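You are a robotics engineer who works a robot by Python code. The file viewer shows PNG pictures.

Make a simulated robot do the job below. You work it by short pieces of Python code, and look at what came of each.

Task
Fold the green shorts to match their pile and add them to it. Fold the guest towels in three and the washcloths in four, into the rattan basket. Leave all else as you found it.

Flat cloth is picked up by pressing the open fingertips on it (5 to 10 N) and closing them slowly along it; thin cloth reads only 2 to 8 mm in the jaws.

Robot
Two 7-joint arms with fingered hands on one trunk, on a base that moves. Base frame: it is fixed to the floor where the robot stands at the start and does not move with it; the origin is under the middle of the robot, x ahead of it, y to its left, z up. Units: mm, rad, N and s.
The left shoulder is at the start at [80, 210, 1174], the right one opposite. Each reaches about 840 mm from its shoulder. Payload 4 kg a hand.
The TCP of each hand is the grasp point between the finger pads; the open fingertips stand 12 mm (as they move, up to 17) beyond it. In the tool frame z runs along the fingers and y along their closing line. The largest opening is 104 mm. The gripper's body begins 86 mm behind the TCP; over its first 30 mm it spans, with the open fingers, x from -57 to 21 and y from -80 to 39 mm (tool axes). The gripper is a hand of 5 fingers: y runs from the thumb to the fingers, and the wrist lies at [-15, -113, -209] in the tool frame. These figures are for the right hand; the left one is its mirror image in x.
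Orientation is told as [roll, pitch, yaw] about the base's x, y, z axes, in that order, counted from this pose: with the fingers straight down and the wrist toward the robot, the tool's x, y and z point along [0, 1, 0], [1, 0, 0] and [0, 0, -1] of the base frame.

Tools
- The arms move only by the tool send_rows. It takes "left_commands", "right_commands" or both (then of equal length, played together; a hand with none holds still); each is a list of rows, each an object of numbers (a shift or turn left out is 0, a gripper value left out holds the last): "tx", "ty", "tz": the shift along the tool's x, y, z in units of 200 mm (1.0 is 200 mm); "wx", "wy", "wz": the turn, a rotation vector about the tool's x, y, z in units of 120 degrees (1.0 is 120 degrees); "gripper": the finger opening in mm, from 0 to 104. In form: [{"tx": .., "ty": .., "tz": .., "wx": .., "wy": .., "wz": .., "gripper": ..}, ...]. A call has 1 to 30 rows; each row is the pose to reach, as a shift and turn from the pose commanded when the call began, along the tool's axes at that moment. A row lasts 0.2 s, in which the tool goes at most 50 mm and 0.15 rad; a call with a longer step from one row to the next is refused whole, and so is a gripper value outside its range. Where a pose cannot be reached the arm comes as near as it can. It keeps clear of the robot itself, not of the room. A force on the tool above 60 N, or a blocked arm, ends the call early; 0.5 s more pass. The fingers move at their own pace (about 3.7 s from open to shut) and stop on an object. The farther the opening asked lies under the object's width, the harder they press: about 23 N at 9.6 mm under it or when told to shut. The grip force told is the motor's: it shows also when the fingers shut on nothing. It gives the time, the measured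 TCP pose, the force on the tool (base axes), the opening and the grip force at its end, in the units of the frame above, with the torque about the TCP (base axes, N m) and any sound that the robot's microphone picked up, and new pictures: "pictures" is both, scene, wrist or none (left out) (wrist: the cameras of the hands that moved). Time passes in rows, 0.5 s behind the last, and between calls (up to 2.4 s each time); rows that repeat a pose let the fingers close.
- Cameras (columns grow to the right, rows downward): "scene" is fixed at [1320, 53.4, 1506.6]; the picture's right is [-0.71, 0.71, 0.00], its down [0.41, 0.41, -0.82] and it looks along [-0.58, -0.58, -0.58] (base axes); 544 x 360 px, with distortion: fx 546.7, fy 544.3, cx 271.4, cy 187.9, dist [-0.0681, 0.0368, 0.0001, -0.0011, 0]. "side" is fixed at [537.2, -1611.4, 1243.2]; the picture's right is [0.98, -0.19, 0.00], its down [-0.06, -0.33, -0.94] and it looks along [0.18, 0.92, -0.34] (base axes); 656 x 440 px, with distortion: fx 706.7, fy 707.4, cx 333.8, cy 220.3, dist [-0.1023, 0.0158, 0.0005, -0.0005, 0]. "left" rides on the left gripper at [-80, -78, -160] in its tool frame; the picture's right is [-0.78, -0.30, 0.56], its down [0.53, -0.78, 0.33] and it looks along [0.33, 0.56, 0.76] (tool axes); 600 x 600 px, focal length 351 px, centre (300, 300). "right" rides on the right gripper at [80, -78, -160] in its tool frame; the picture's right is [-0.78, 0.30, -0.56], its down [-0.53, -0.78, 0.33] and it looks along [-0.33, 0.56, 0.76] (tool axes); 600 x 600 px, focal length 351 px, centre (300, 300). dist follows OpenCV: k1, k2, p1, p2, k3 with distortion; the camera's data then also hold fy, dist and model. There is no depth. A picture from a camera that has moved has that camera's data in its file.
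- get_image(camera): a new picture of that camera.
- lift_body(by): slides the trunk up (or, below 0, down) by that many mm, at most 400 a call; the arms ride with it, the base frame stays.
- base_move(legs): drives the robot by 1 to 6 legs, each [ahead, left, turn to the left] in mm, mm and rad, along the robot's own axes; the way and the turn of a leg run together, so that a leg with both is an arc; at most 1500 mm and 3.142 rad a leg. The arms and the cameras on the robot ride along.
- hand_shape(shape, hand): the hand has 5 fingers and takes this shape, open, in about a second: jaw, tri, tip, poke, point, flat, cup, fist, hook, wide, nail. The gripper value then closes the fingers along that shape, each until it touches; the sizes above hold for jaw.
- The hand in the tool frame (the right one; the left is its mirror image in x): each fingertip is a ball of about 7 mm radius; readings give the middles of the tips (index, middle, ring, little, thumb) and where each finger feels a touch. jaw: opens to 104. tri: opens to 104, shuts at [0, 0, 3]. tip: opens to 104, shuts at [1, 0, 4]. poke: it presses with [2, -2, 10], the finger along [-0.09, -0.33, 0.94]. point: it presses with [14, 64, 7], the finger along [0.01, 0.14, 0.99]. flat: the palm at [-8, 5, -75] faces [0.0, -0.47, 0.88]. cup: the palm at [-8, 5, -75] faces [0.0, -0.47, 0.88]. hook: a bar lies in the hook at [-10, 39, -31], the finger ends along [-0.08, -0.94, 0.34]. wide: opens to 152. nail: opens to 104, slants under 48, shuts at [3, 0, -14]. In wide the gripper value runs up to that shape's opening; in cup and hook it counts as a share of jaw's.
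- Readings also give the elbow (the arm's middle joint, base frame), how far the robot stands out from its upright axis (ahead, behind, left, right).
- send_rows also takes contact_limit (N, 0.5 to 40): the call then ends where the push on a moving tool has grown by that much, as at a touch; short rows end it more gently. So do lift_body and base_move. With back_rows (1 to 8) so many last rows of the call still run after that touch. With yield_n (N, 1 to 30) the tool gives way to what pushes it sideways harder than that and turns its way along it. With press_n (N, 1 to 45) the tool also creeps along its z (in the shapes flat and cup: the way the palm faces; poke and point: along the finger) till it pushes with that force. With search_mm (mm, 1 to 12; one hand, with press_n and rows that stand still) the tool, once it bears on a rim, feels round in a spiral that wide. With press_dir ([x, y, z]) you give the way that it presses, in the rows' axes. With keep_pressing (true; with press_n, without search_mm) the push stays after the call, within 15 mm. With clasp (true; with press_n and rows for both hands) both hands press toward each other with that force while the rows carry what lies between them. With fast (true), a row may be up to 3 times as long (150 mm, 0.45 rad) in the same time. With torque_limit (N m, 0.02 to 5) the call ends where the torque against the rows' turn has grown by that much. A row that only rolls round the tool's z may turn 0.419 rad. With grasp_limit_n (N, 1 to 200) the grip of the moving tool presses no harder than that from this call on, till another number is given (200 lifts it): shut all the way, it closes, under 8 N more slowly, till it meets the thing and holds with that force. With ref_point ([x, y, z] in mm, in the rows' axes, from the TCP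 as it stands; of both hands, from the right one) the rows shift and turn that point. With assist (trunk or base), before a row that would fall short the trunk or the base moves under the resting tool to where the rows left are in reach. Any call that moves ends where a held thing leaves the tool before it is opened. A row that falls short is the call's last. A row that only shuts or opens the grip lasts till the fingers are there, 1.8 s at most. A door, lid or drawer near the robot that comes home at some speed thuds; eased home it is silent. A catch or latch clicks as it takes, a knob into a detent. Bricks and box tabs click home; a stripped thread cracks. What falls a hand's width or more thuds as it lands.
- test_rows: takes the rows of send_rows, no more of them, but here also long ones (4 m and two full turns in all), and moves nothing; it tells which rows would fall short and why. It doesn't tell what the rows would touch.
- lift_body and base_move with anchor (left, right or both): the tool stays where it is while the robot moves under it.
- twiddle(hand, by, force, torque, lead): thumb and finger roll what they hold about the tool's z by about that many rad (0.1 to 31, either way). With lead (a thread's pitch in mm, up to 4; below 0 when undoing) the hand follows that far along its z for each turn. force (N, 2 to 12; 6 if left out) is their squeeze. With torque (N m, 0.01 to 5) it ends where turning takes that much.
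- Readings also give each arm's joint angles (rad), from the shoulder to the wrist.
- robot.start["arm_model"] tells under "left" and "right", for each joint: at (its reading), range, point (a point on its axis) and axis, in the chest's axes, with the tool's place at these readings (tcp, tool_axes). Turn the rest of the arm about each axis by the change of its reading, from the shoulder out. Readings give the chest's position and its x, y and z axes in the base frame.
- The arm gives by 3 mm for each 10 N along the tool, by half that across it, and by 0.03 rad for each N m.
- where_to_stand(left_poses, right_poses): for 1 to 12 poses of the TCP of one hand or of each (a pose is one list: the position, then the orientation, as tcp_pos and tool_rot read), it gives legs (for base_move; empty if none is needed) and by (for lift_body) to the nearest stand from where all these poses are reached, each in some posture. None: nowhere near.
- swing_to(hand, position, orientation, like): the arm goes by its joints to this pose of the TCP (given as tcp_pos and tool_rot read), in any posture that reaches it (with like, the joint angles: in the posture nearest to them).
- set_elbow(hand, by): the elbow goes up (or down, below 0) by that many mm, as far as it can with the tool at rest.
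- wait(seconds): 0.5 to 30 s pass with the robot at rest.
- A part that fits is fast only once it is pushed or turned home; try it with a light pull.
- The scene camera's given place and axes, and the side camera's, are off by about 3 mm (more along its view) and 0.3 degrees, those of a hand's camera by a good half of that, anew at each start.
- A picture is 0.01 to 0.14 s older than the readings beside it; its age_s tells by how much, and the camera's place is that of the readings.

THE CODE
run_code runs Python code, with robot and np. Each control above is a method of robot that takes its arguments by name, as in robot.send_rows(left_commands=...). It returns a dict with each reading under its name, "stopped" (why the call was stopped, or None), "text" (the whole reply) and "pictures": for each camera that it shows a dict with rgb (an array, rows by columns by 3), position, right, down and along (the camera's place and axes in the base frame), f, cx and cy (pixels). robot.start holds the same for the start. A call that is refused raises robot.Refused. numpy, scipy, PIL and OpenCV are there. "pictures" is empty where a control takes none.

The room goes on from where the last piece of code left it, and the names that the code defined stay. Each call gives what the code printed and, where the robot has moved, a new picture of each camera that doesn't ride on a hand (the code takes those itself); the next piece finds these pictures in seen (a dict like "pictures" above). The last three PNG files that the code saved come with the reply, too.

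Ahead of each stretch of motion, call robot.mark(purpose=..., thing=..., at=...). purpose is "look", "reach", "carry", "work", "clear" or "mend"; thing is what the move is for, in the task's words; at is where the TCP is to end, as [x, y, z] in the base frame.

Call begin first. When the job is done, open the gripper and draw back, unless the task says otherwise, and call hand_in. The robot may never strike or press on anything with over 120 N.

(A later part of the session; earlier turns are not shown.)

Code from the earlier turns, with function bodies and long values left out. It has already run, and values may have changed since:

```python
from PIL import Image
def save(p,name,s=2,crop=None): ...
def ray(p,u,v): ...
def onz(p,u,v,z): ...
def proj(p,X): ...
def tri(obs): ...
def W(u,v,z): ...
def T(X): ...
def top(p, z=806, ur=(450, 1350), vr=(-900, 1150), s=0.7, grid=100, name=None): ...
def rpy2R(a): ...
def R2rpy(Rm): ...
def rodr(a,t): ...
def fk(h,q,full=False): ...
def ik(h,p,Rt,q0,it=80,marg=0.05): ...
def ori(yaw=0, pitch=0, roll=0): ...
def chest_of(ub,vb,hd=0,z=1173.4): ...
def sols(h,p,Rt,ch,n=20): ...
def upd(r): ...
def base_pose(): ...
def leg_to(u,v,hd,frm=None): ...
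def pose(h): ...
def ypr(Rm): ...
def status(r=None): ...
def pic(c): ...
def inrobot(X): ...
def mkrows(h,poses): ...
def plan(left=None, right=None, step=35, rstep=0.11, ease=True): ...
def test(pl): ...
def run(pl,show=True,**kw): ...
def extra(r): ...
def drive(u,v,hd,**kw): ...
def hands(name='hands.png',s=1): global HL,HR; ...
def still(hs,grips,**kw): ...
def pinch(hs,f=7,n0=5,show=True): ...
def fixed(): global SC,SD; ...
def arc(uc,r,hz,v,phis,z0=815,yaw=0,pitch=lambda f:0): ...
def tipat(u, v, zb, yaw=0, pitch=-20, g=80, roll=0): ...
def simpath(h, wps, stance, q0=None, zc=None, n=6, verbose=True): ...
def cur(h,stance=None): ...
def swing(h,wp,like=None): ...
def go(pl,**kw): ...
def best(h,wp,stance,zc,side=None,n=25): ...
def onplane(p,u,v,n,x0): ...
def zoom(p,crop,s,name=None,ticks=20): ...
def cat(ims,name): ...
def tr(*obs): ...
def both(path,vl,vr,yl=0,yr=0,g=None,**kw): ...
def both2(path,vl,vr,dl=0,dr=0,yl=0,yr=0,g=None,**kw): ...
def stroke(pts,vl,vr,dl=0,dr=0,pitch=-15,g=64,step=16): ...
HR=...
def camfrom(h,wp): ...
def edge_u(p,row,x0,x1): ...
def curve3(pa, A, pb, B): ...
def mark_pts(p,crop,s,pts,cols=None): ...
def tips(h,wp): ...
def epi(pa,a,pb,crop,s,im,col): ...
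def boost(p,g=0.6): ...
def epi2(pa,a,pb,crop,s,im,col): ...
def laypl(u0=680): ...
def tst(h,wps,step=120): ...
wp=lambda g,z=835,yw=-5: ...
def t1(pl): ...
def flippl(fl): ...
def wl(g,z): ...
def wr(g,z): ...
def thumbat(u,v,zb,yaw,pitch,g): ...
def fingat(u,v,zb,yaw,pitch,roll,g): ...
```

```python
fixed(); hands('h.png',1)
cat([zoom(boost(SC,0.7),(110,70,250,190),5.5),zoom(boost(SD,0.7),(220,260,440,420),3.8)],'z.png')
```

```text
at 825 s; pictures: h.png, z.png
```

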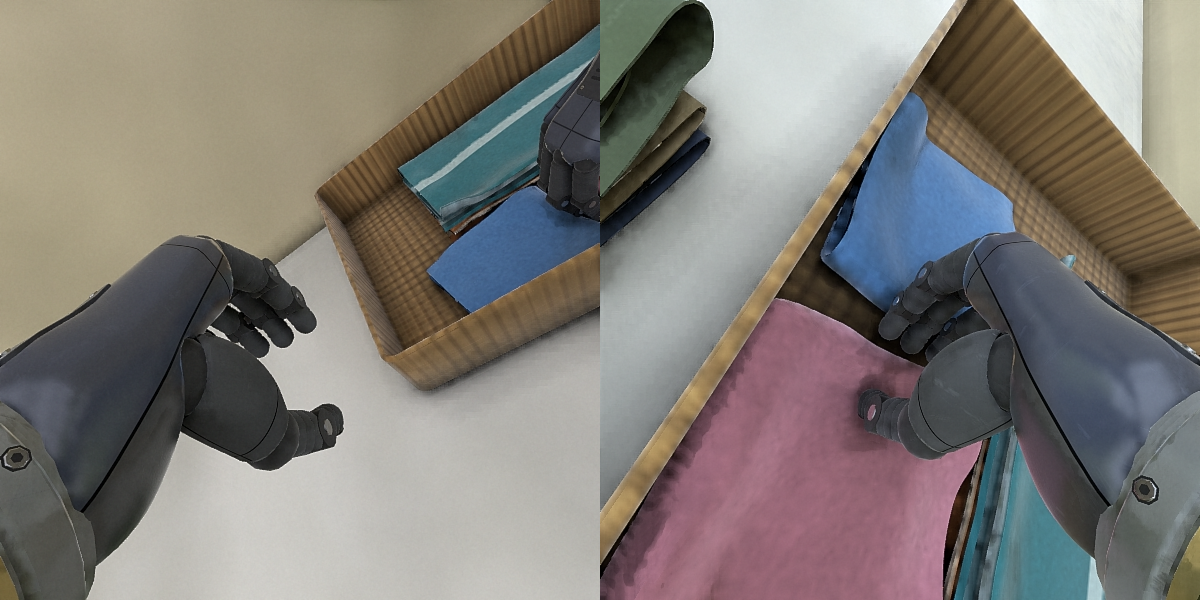

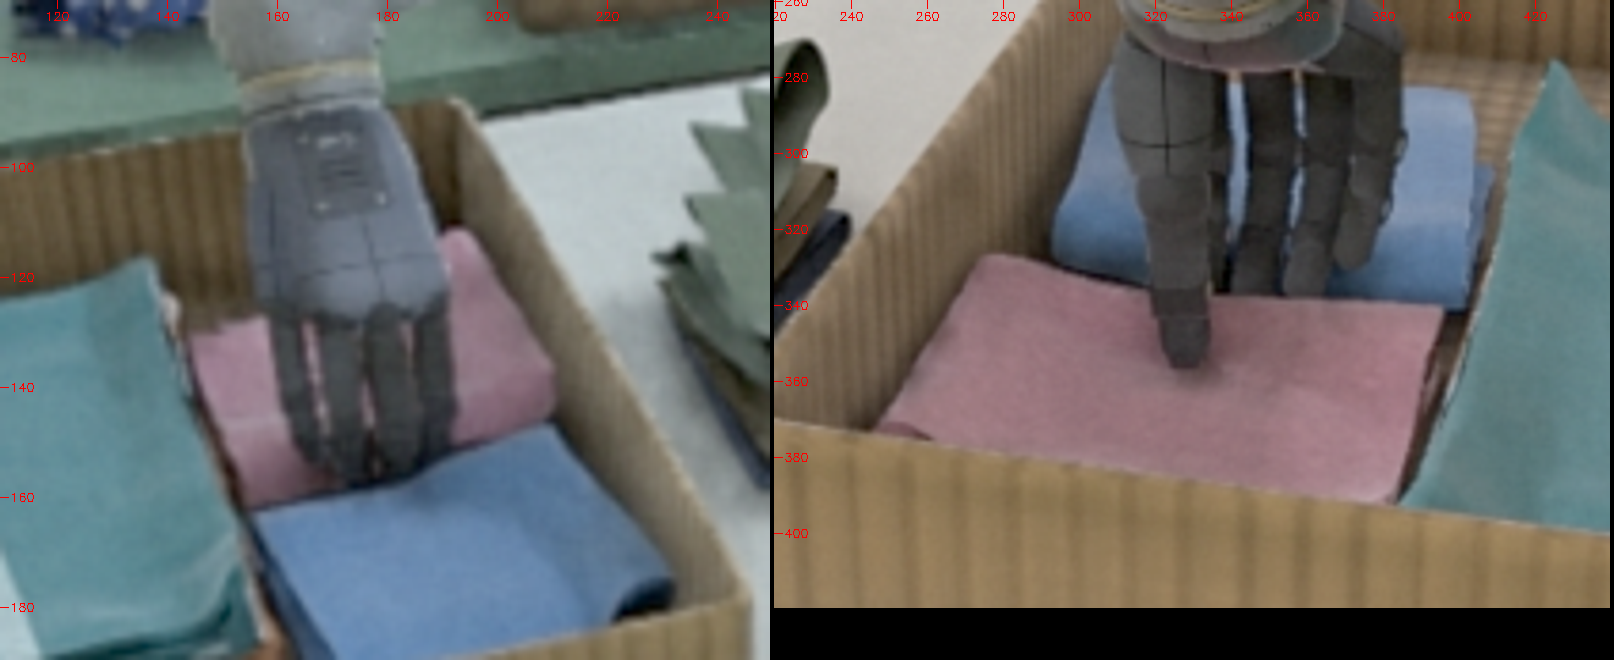

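```python
status()
robot.mark(purpose='mend',thing='pink washcloth',at=W(985,-527,829).round().tolist())
ps=[]
for k,(dv,g) in enumerate([(-2,24),(-4,19),(-6,14),(-8,9),(-10,4),(-10,0),(-10,0),(-10,0)]):
    ps.append((W(985,-517+dv,829.5),ori(90,-5,0),g))
r=go({'right':ps})
fixed(); hands('h.png',1)
cat([zoom(boost(SC,0.7),(110,70,250,190),5.5),zoom(boost(SD,0.7),(220,260,440,420),3.8)],'z.png')
```

```text
t 825.0 base [ 456.1 -526.5    0. ] chest z 1279.4
l [ 838.8 -254.  1034.9] ypr [ 0.1 12.2 -0.1] F [-2.8  2.1  0.6] w 39.8 g 0.0 elb [ 517. -324.  980.] q [ 0.69  0.   -0.22  2.41  0.36 -1.61 -0.31]
r [ 985.3 -517.   830.3] ypr [90.  -4.9  0.1] F [-1.7 -0.3  2.2] w 28.9 g 0.1 elb [ 812. -807. 1183.] q [ 0.19  1.22 -1.89  0.85 -1.05  0.8   1.95]
t 827.0 base [ 456.2 -526.5    0. ] chest z 1279.4
l [ 838.6 -253.9 1034.9] ypr [ 0.1 12.2 -0.1] F [-2.7  2.2  0.7] w 39.8 g 0.1 elb [ 517. -324.  979.] q [ 0.69  0.   -0.22  2.41  0.36 -1.61 -0.31]
r [ 984.4 -526.4  830.4] ypr [90.1 -4.8  0.1] F [-2.7  1.4  5. ] w 8.6 g 23.4 elb [ 810. -816. 1183.] q [ 0.22  1.22 -1.9   0.87 -1.05  0.8   1.94]
  | left_mean force: [-1.55, 3.1, 0.66]
  | right_mean force: [-1.6, 2.39, 4.86]
  | right joints allow a turn about the tool's z of: [0.349, -0.698]
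at 827 s; pictures: scene, side, h.png, z.png
```

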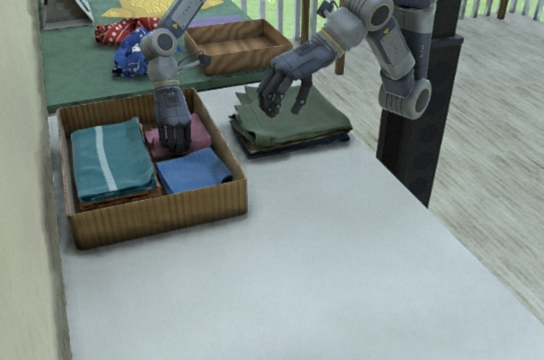

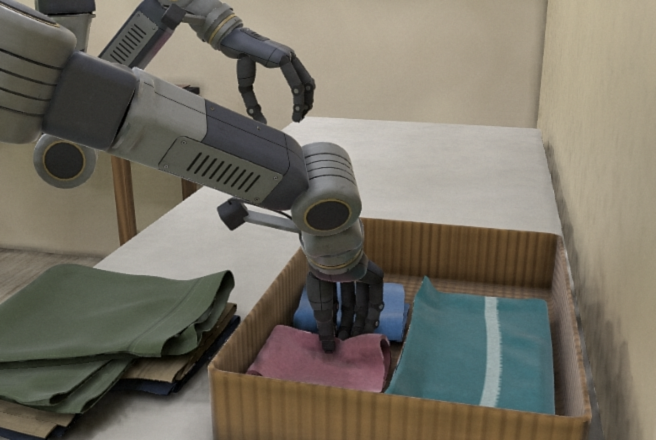

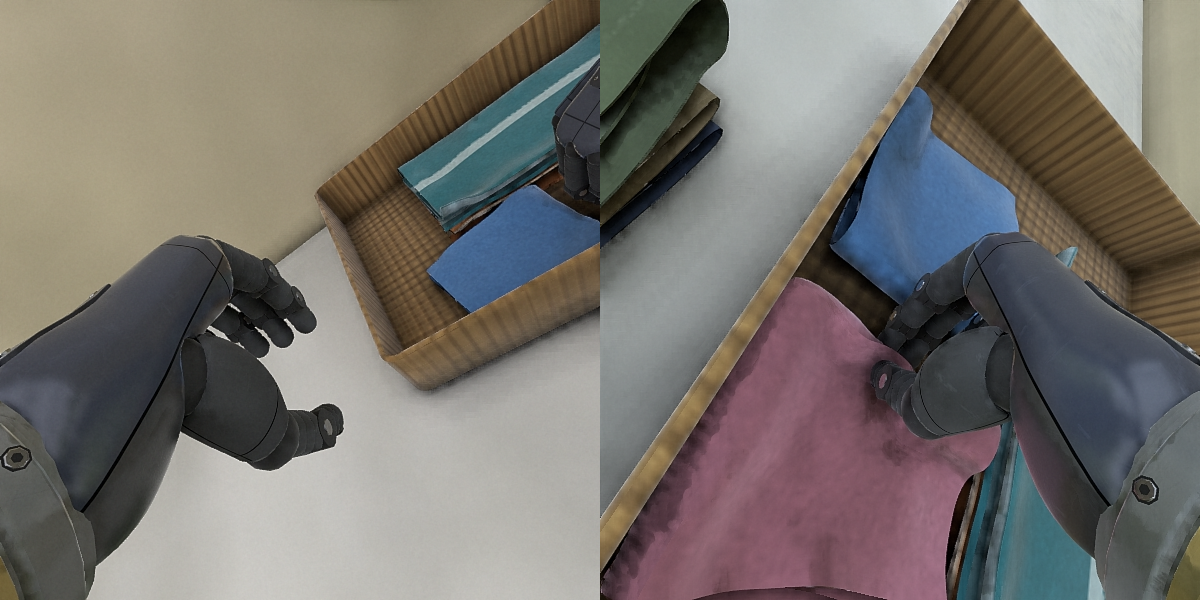

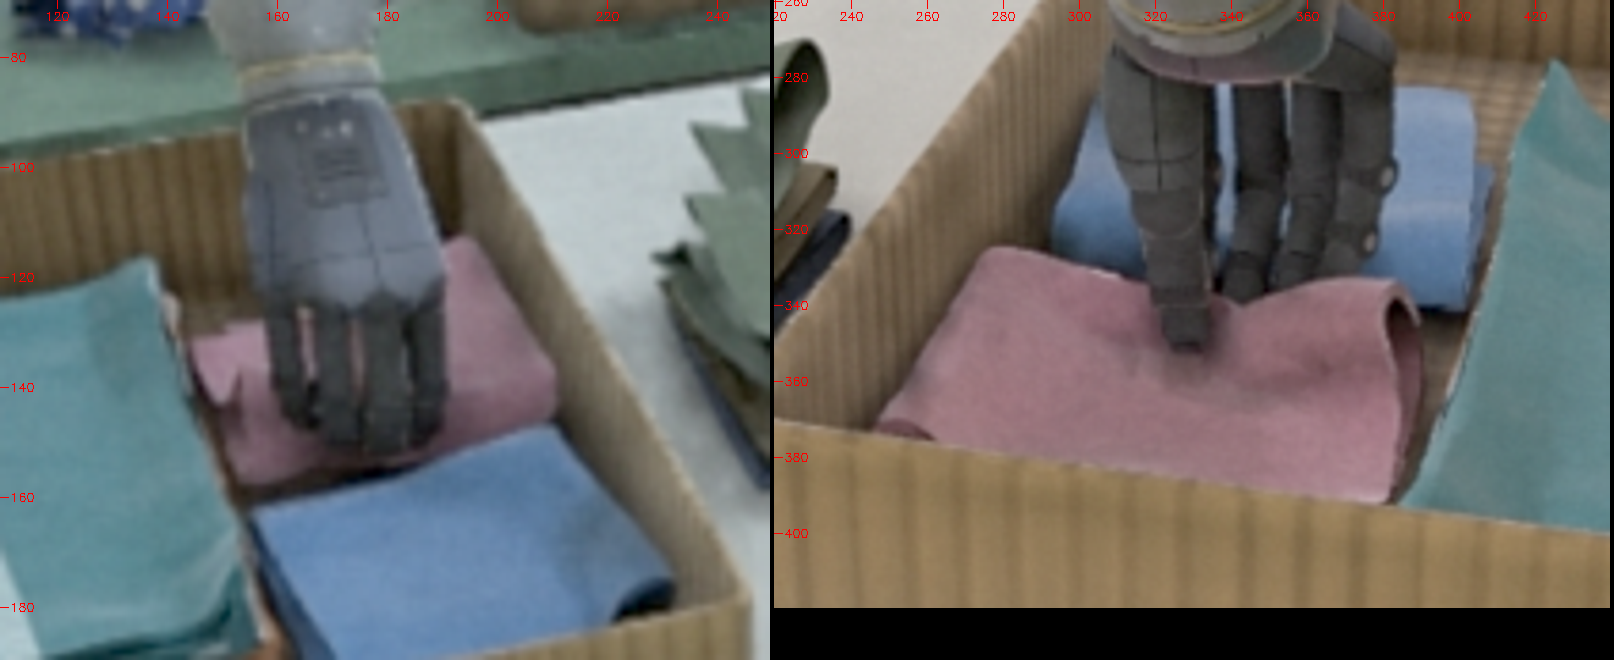

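```python
robot.mark(purpose='mend',thing='pink washcloth',at=W(985,-590,900).round().tolist())
r=go(plan(right=[(985,-533,850,90,-5,0),(985,-558,880,90,-5,0),(985,-590,902,90,-5,0)],step=14))
fixed(); hands('h.png',1)
cat([zoom(boost(SC,0.7),(110,70,250,190),5.5),zoom(boost(SD,0.7),(220,260,440,420),3.8)],'z.png')
```

```text
t 829.5 base [ 456.2 -526.5    0. ] chest z 1279.4
l [ 838.9 -254.3 1034.9] ypr [ 0.1 12.1 -0.1] F [-2.8  2.1  0.7] w 39.8 g 0.0 elb [ 517. -324.  979.] q [ 0.69  0.   -0.22  2.41  0.36 -1.61 -0.31]
r [ 984.7 -590.6  901.2] ypr [89.9 -5.3  0. ] F [-0.7  0.3  0.2] w 4.3 g 23.5 elb [ 796. -879. 1232.] q [ 0.45  1.39 -1.91  1.11 -1.04  0.89  1.99]
  | right joints allow a turn about the tool's z of: [0.524, -1.222]
at 830 s; pictures: scene, side, h.png, z.png
```

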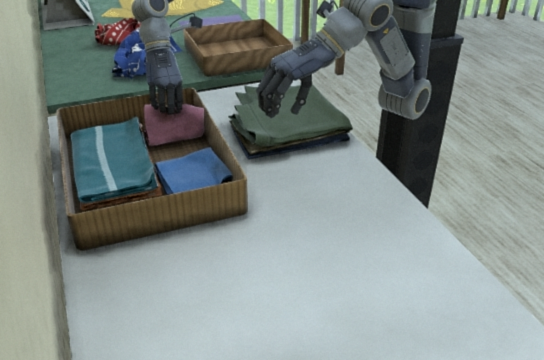

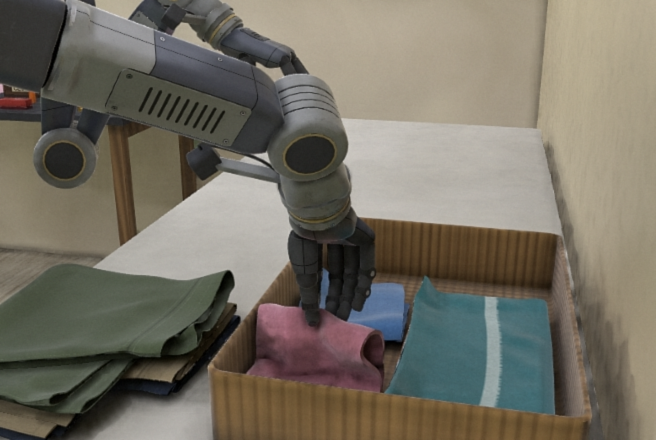

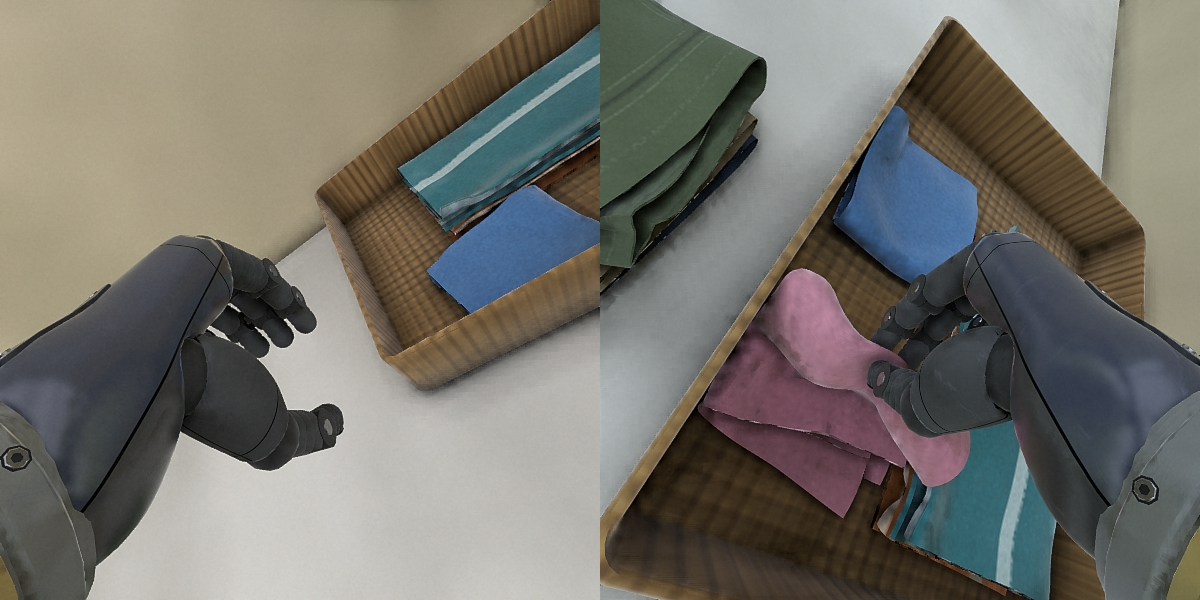

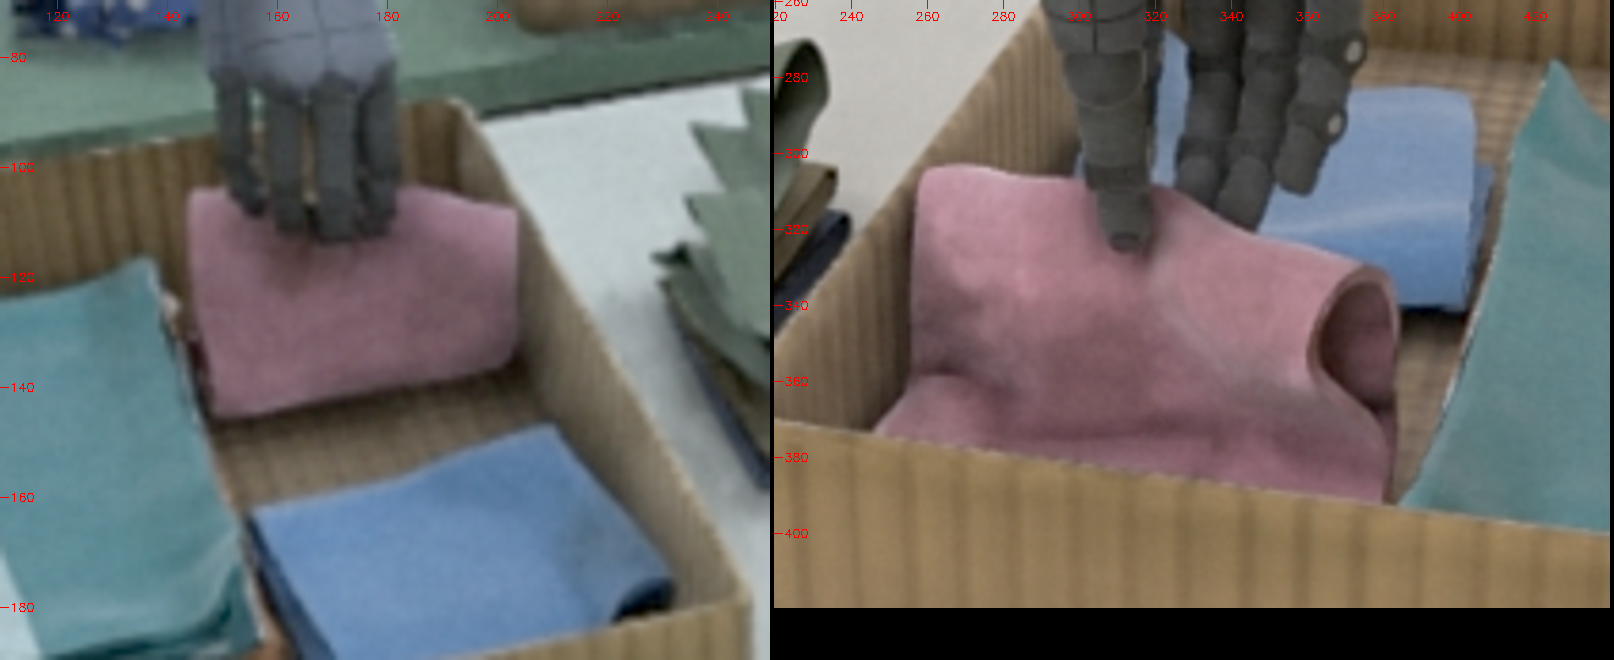

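```python
a=zoom(boost(HR,0.7),(70,240,400,540),3)
b=top(boost(HR,0.7),812,(900,1100),(-720,-500),4,20)
cat([a,b],'z2.png')
for nm,(x,y) in dict(lowin=(243,518),bot=(280,485),topout=(303,465),near=(99,408)).items():
    print(nm,[onz(HR,x,y,z).round() for z in (812,825)])
```

```text
lowin [array([  658., -1043.,   812.]), array([  653., -1039.,   825.])]
bot [array([  687., -1025.,   812.]), array([  680., -1023.,   825.])]
topout [array([  708., -1013.,   812.]), array([  700., -1011.,   825.])]
near [array([ 561., -969.,  812.]), array([ 560., -969.,  825.])]
at 830 s; pictures: z2.png
```

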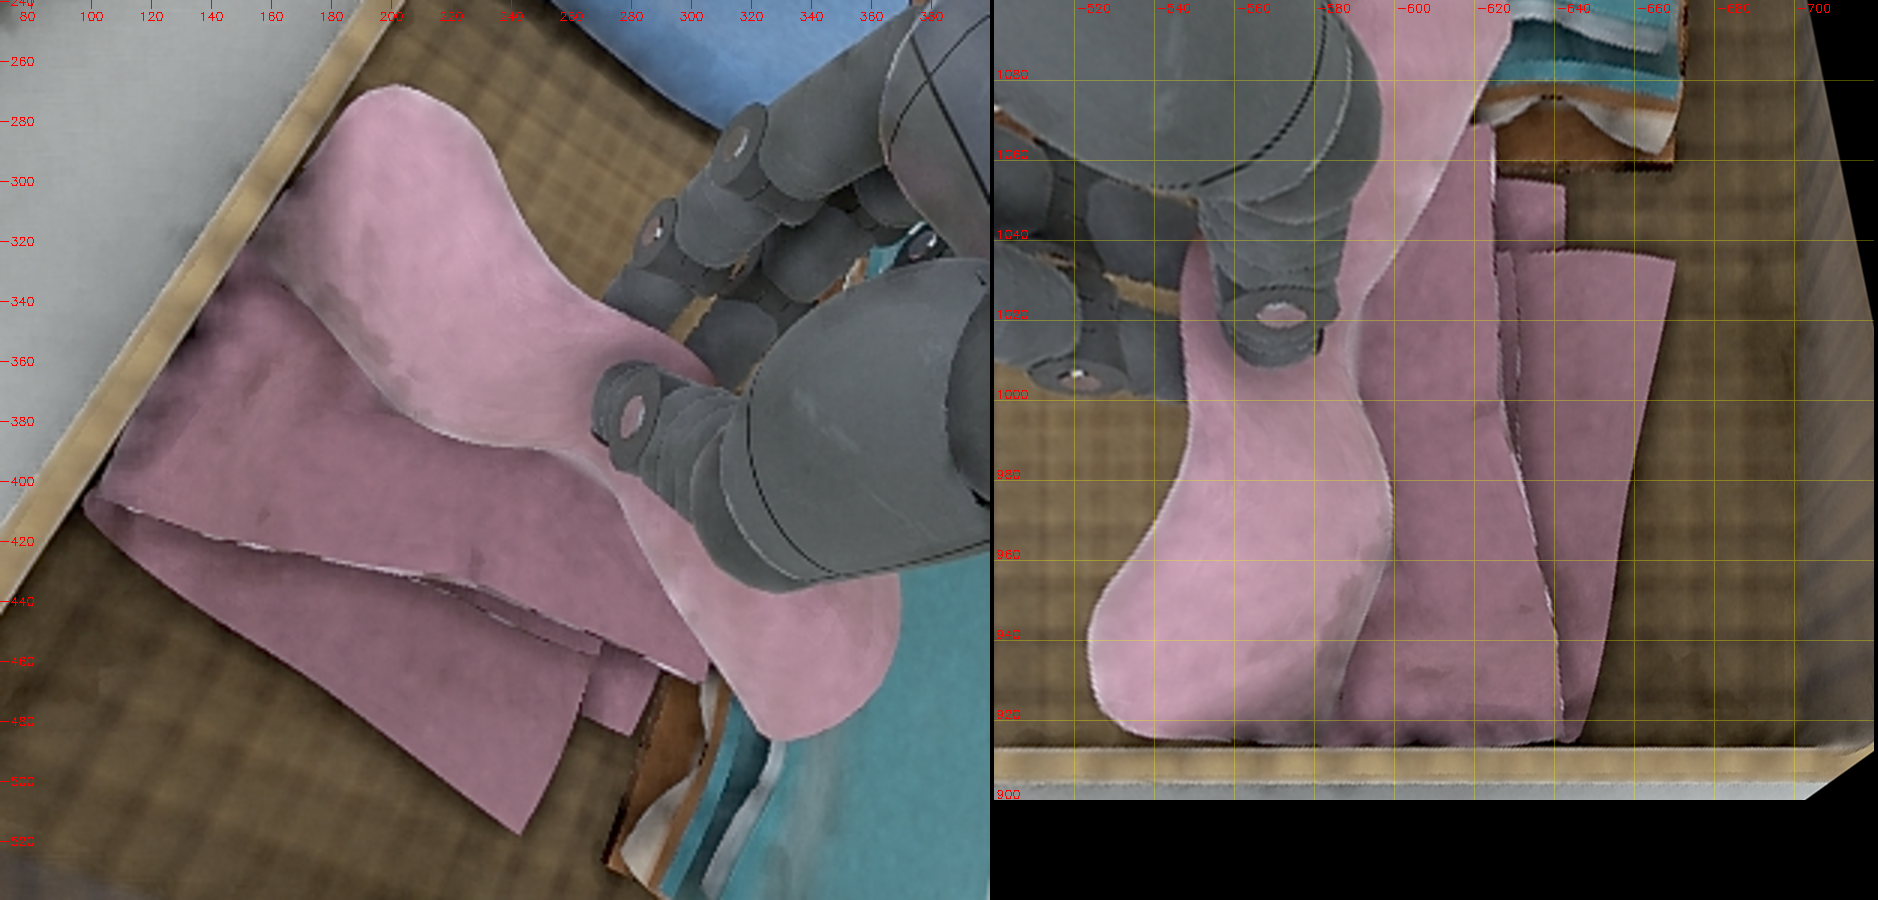

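```python
robot.mark(purpose='mend',thing='pink washcloth',at=W(985,-620,922).round().tolist())
r=go(plan(right=[(985,-620,922,90,-5,0)],step=10))
fixed(); hands('h.png',1)
cat([zoom(boost(SC,0.7),(110,70,250,190),5.5),zoom(boost(SD,0.7),(220,260,440,420),3.8)],'z.png')
cat([zoom(boost(HR,0.7),(70,240,400,540),3),top(boost(HR,0.7),812,(900,1100),(-720,-500),4,20)],'z2.png')
```

```text
t 831.1 base [ 456.2 -526.5    0. ] chest z 1279.9
l [ 838.9 -254.5 1035. ] ypr [ 0.1 12.1 -0.1] F [-2.7  2.1  0.7] w 39.8 g 0.1 elb [ 516. -325.  980.] q [ 0.69 -0.   -0.22  2.41  0.36 -1.61 -0.31]
r [ 985.5 -620.4  922.1] ypr [89.9 -5.2 -0.1] F [-1.1  0.7  0. ] w 4.3 g 23.2 elb [ 784. -901. 1240.] q [ 0.53  1.42 -1.87  1.15 -1.05  0.95  1.96]
  | right joints allow a turn about the tool's z of: [0.698, -5.411]
at 831 s; pictures: scene, side, h.png, z.png, z2.png
```

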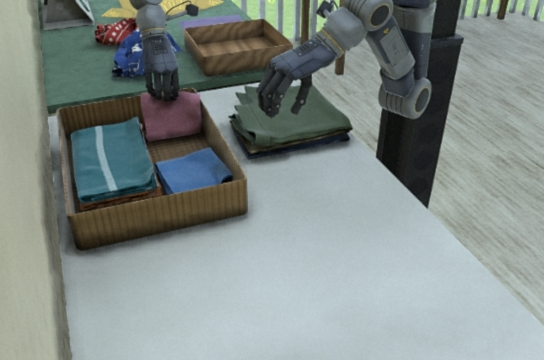

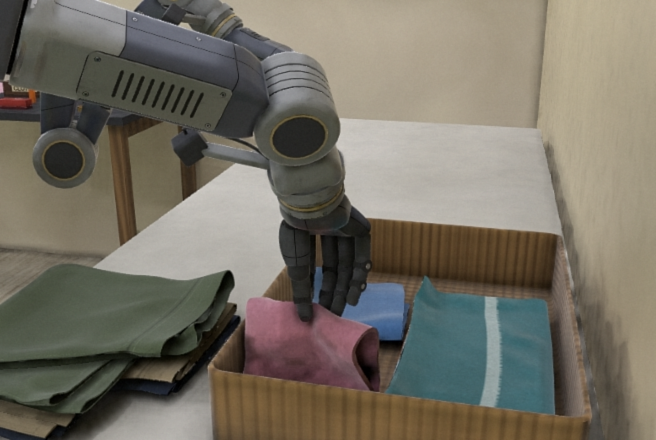

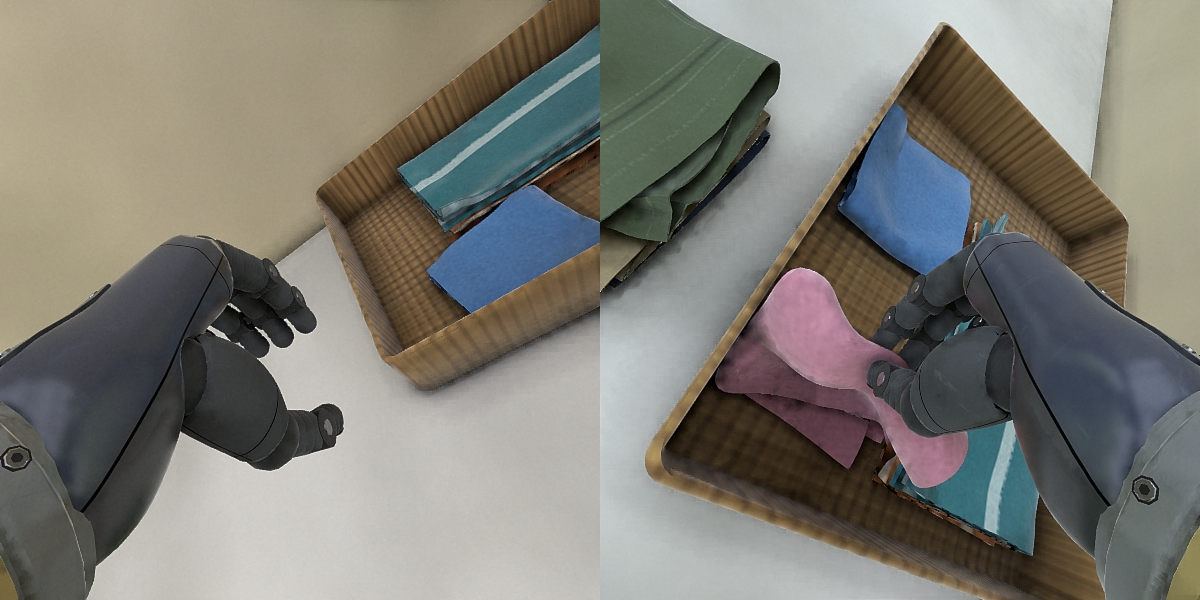

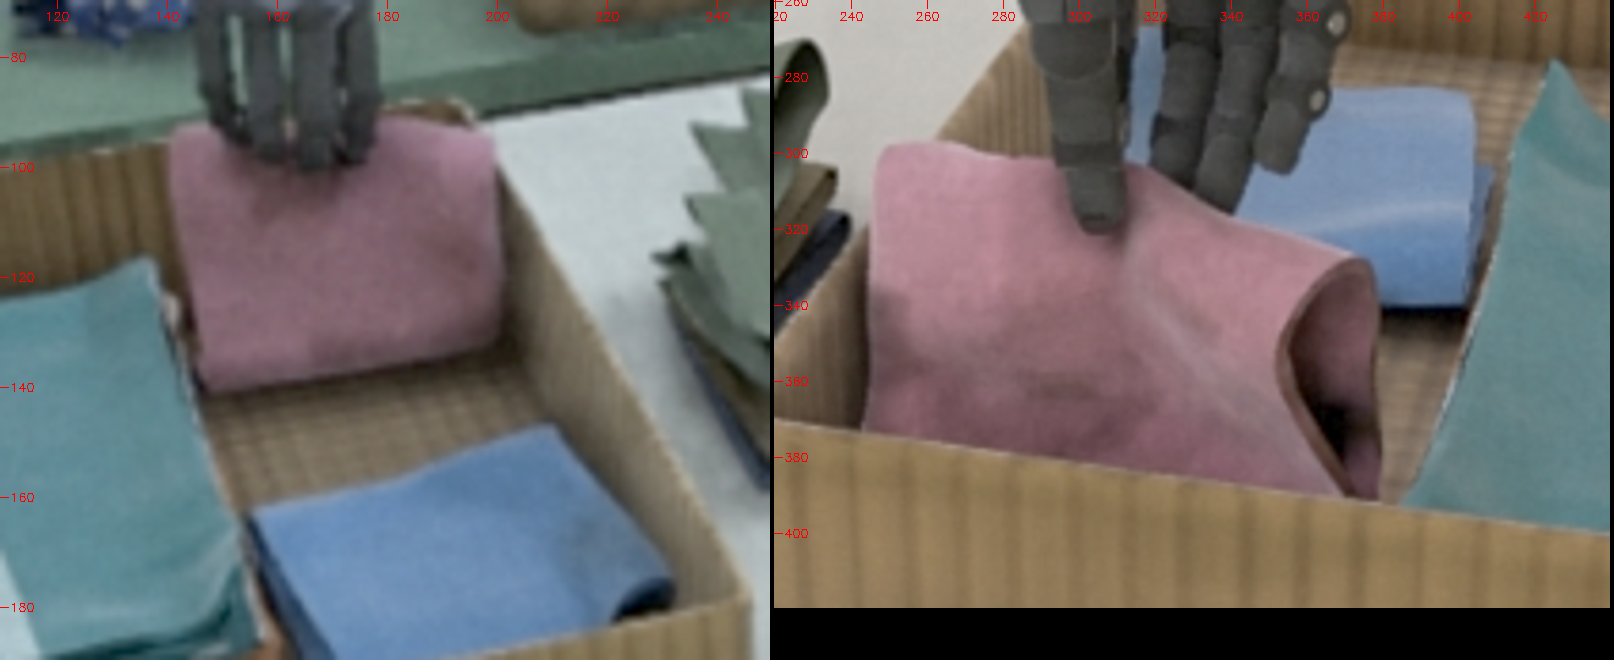

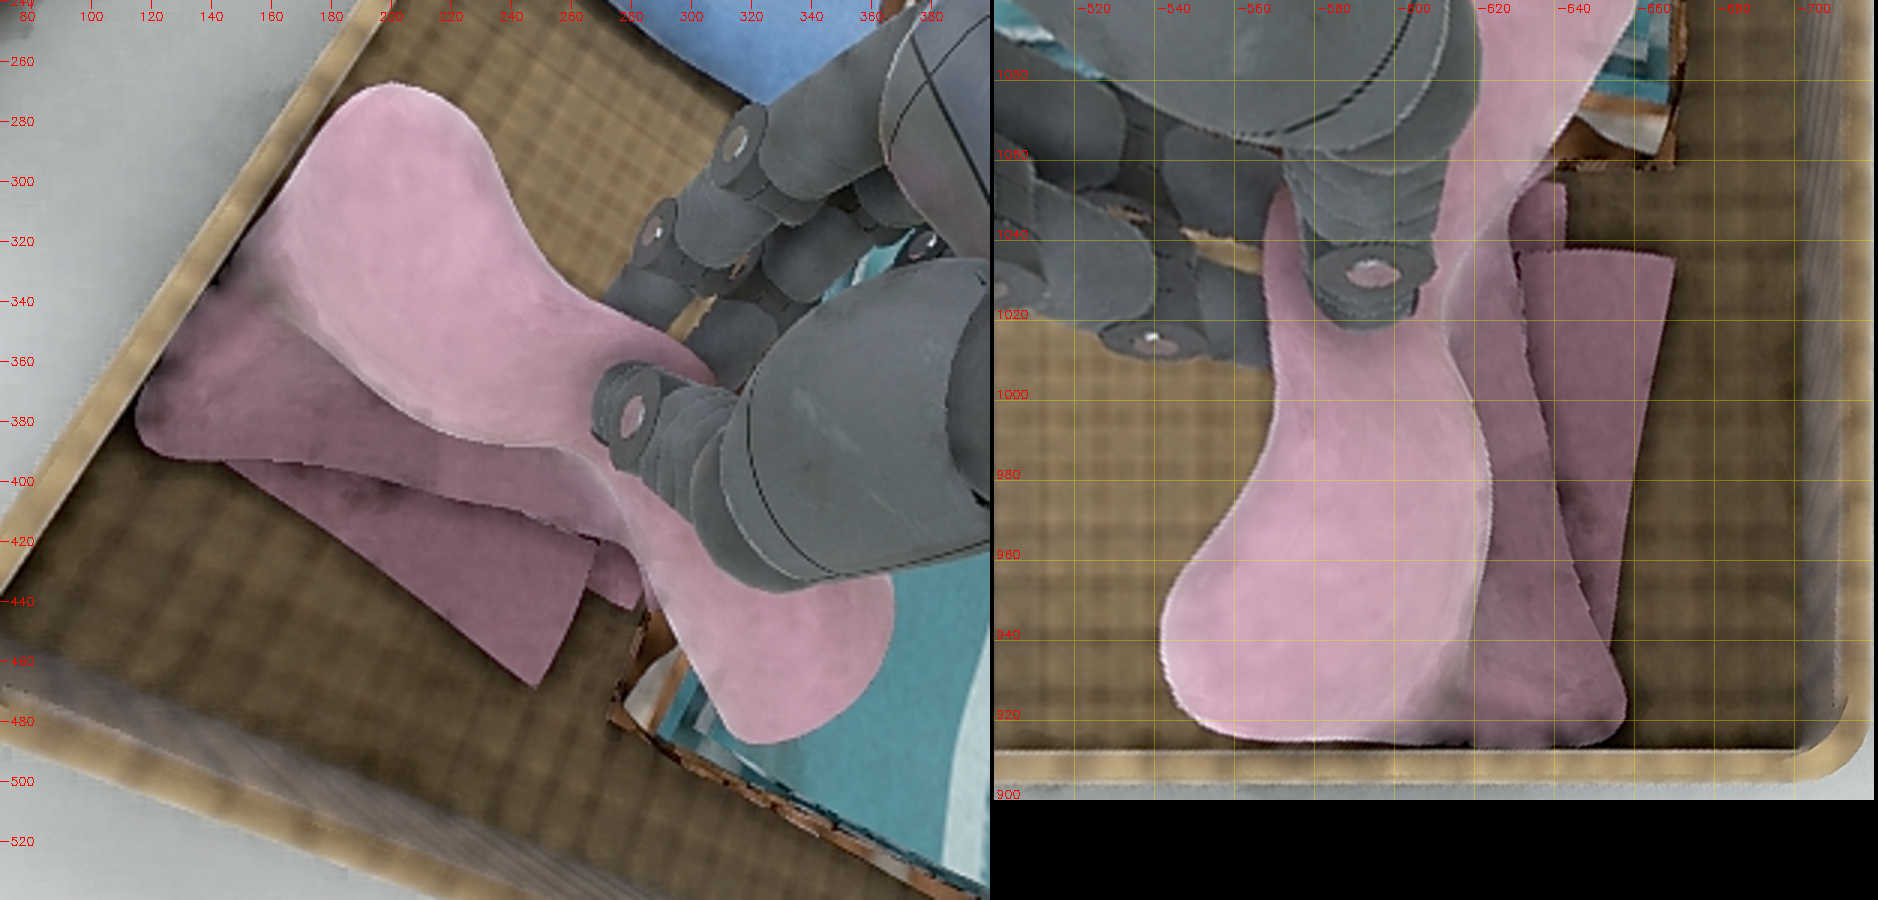

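```python
robot.mark(purpose='mend',thing='pink washcloth',at=W(985,-638,935).round().tolist())
r=go(plan(right=[(985,-638,935,82,-5,0)],step=8,rstep=0.05))
fixed(); hands('h.png',1)
cat([zoom(boost(SC,0.7),(110,60,250,180),5.5),zoom(boost(SD,0.7),(220,260,440,420),3.8)],'z.png')
cat([zoom(boost(HR,0.7),(70,240,400,540),3),top(boost(HR,0.7),812,(900,1100),(-720,-500),4,20)],'z2.png')
```

```text
t 832.5 base [ 456.2 -526.5    0. ] chest z 1279.9
l [ 838.8 -254.5 1035. ] ypr [ 0.1 12.1 -0.1] F [-2.7  2.1  0.7] w 39.8 g 0.1 elb [ 516. -325.  980.] q [ 0.69 -0.   -0.22  2.41  0.36 -1.6  -0.31]
r [ 985.2 -637.7  934.4] ypr [82.1 -4.6  0. ] F [-1.5  0.9  0.1] w 4.3 g 23.0 elb [ 771. -922. 1253.] q [ 0.61  1.46 -1.89  1.24 -1.06  0.88  2.1 ]
  | right joints allow a turn about the tool's z of: [0.524, -5.411]
at 833 s; pictures: scene, side, h.png, z.png, z2.png
```

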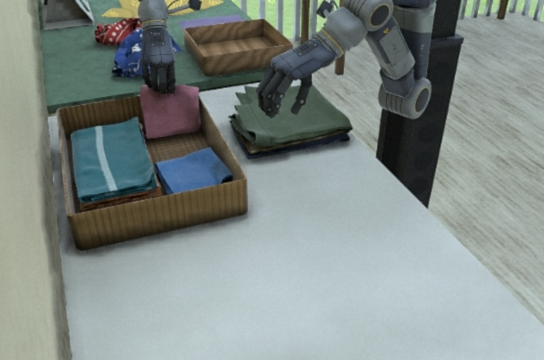

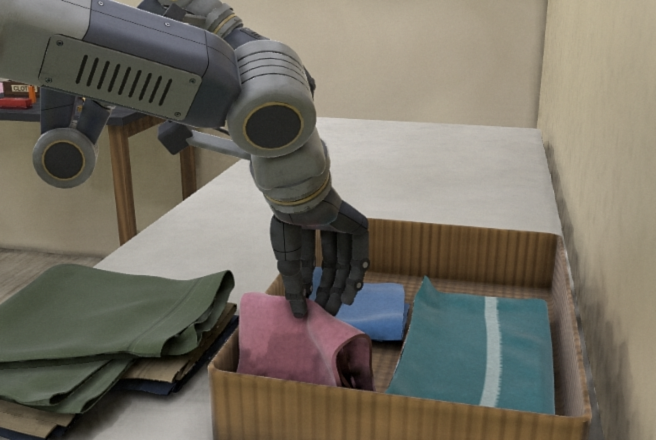

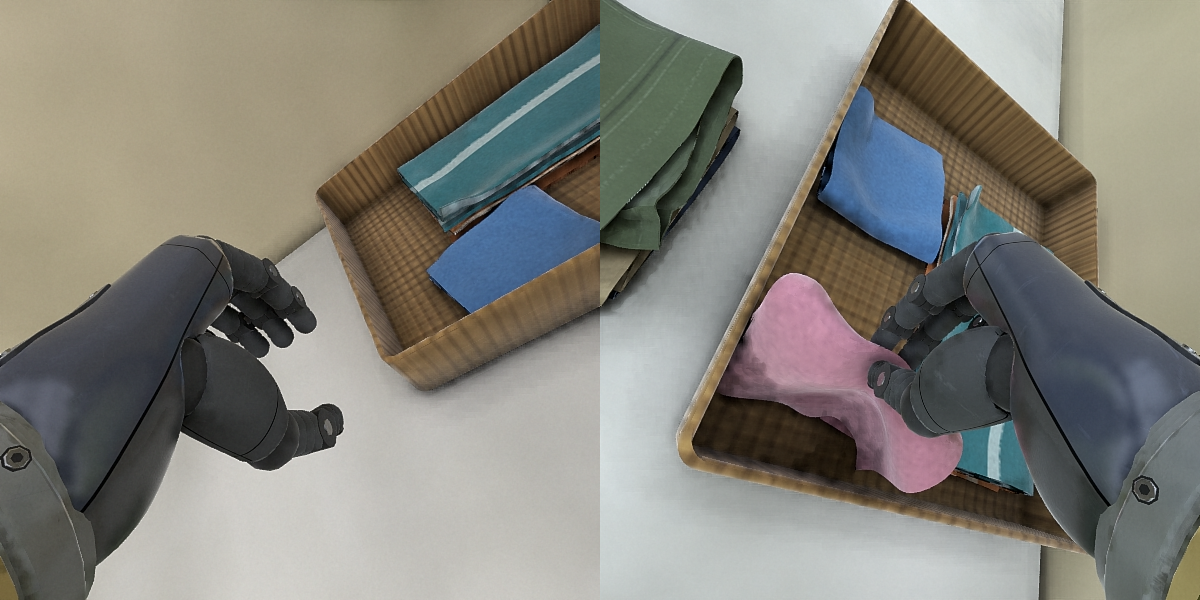

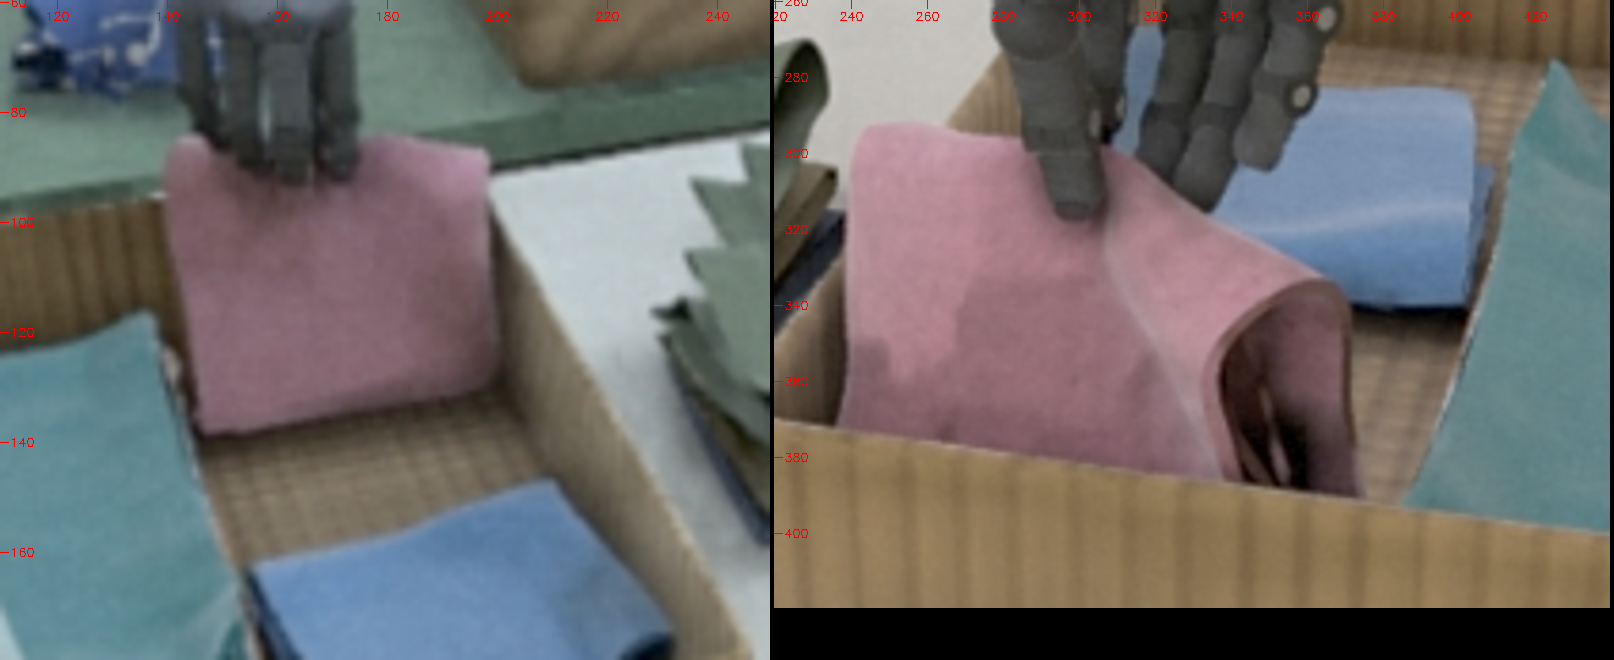

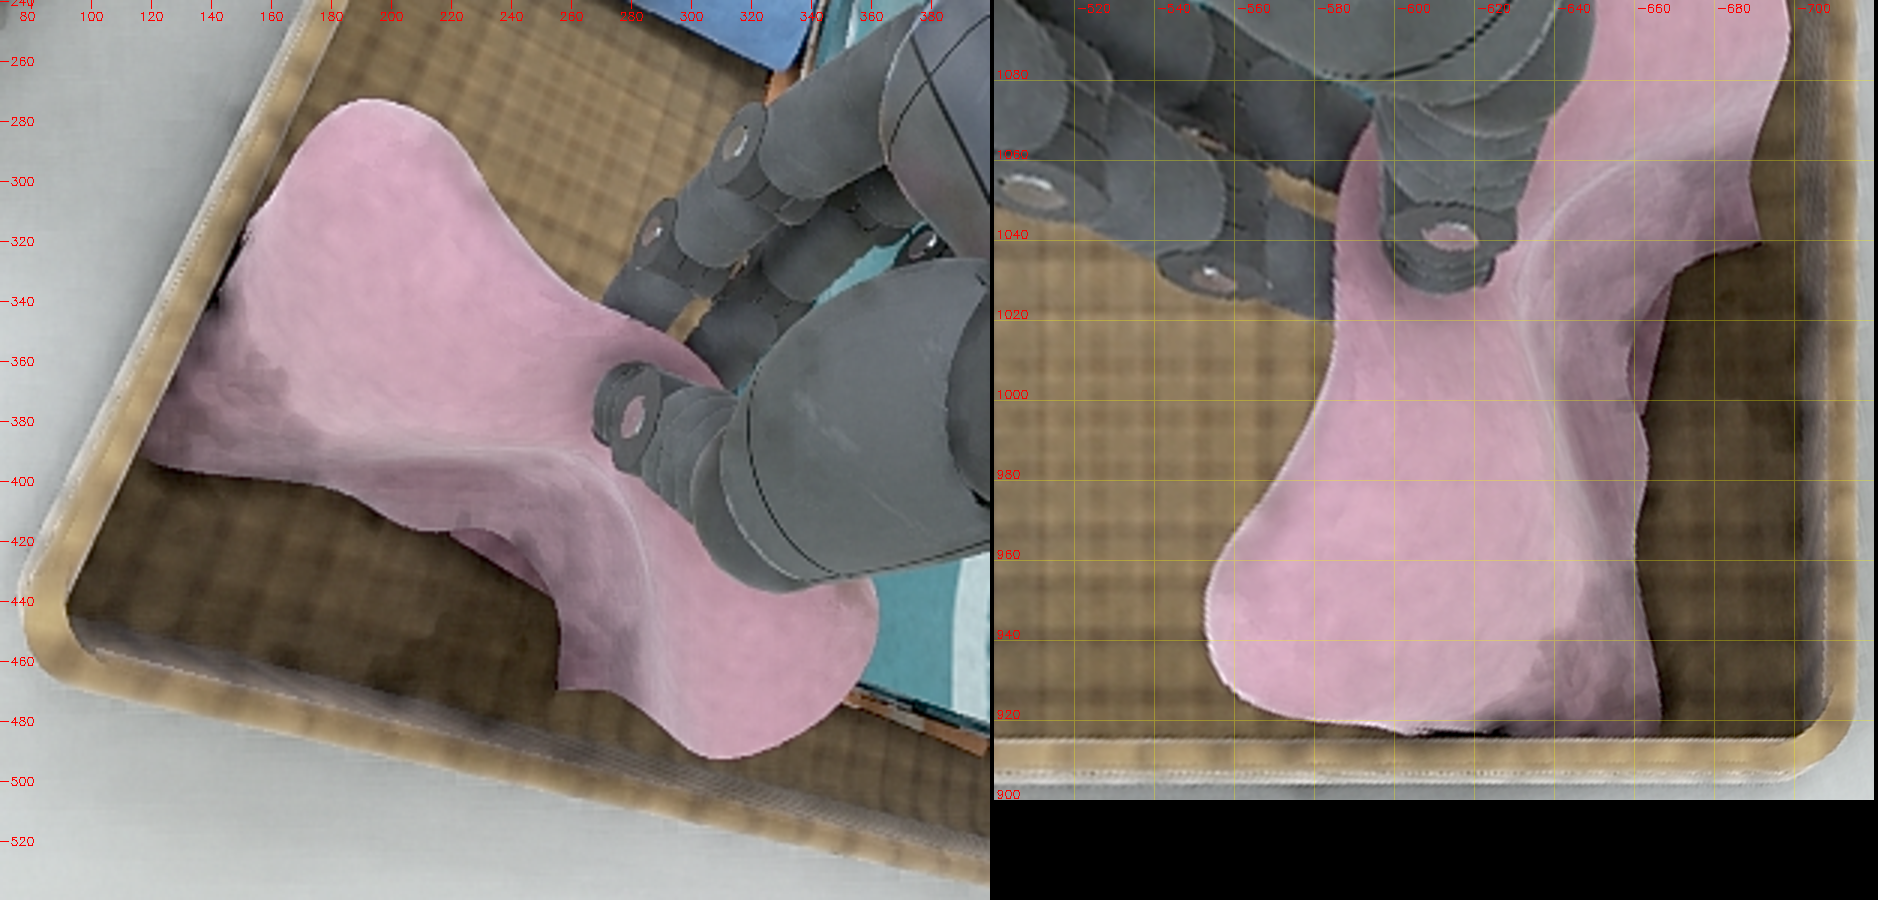

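```python
robot.mark(purpose='mend',thing='pink washcloth',at=W(985,-612,912).round().tolist())
r=go(plan(right=[(985,-628,929,87,-5,0),(985,-612,911,89,-6,0)],step=8,rstep=0.05))
fixed(); hands('h.png',1)
cat([zoom(boost(SC,0.7),(110,60,250,180),5.5),zoom(boost(SD,0.7),(220,260,440,420),3.8)],'z.png')
cat([zoom(boost(HR,0.7),(70,240,400,540),3),top(boost(HR,0.7),812,(900,1100),(-720,-500),4,20)],'z2.png')
```

```text
t 834.4 base [ 456.2 -526.5    0. ] chest z 1279.9
l [ 838.9 -254.4 1035. ] ypr [ 0.1 12.1 -0.1] F [-2.7  2.1  0.4] w 39.8 g 0.0 elb [ 516. -325.  980.] q [ 0.69 -0.   -0.22  2.41  0.36 -1.6  -0.31]
r [ 984.5 -612.1  911.1] ypr [89.  -6.1 -0.1] F [-1.1 -0.2  0.6] w 4.3 g 23.4 elb [ 789. -894. 1238.] q [ 0.5   1.41 -1.9   1.14 -1.07  0.91  2.  ]
  | right joints allow a turn about the tool's z of: [0.524, -1.396]
at 835 s; pictures: scene, side, h.png, z.png, z2.png
```

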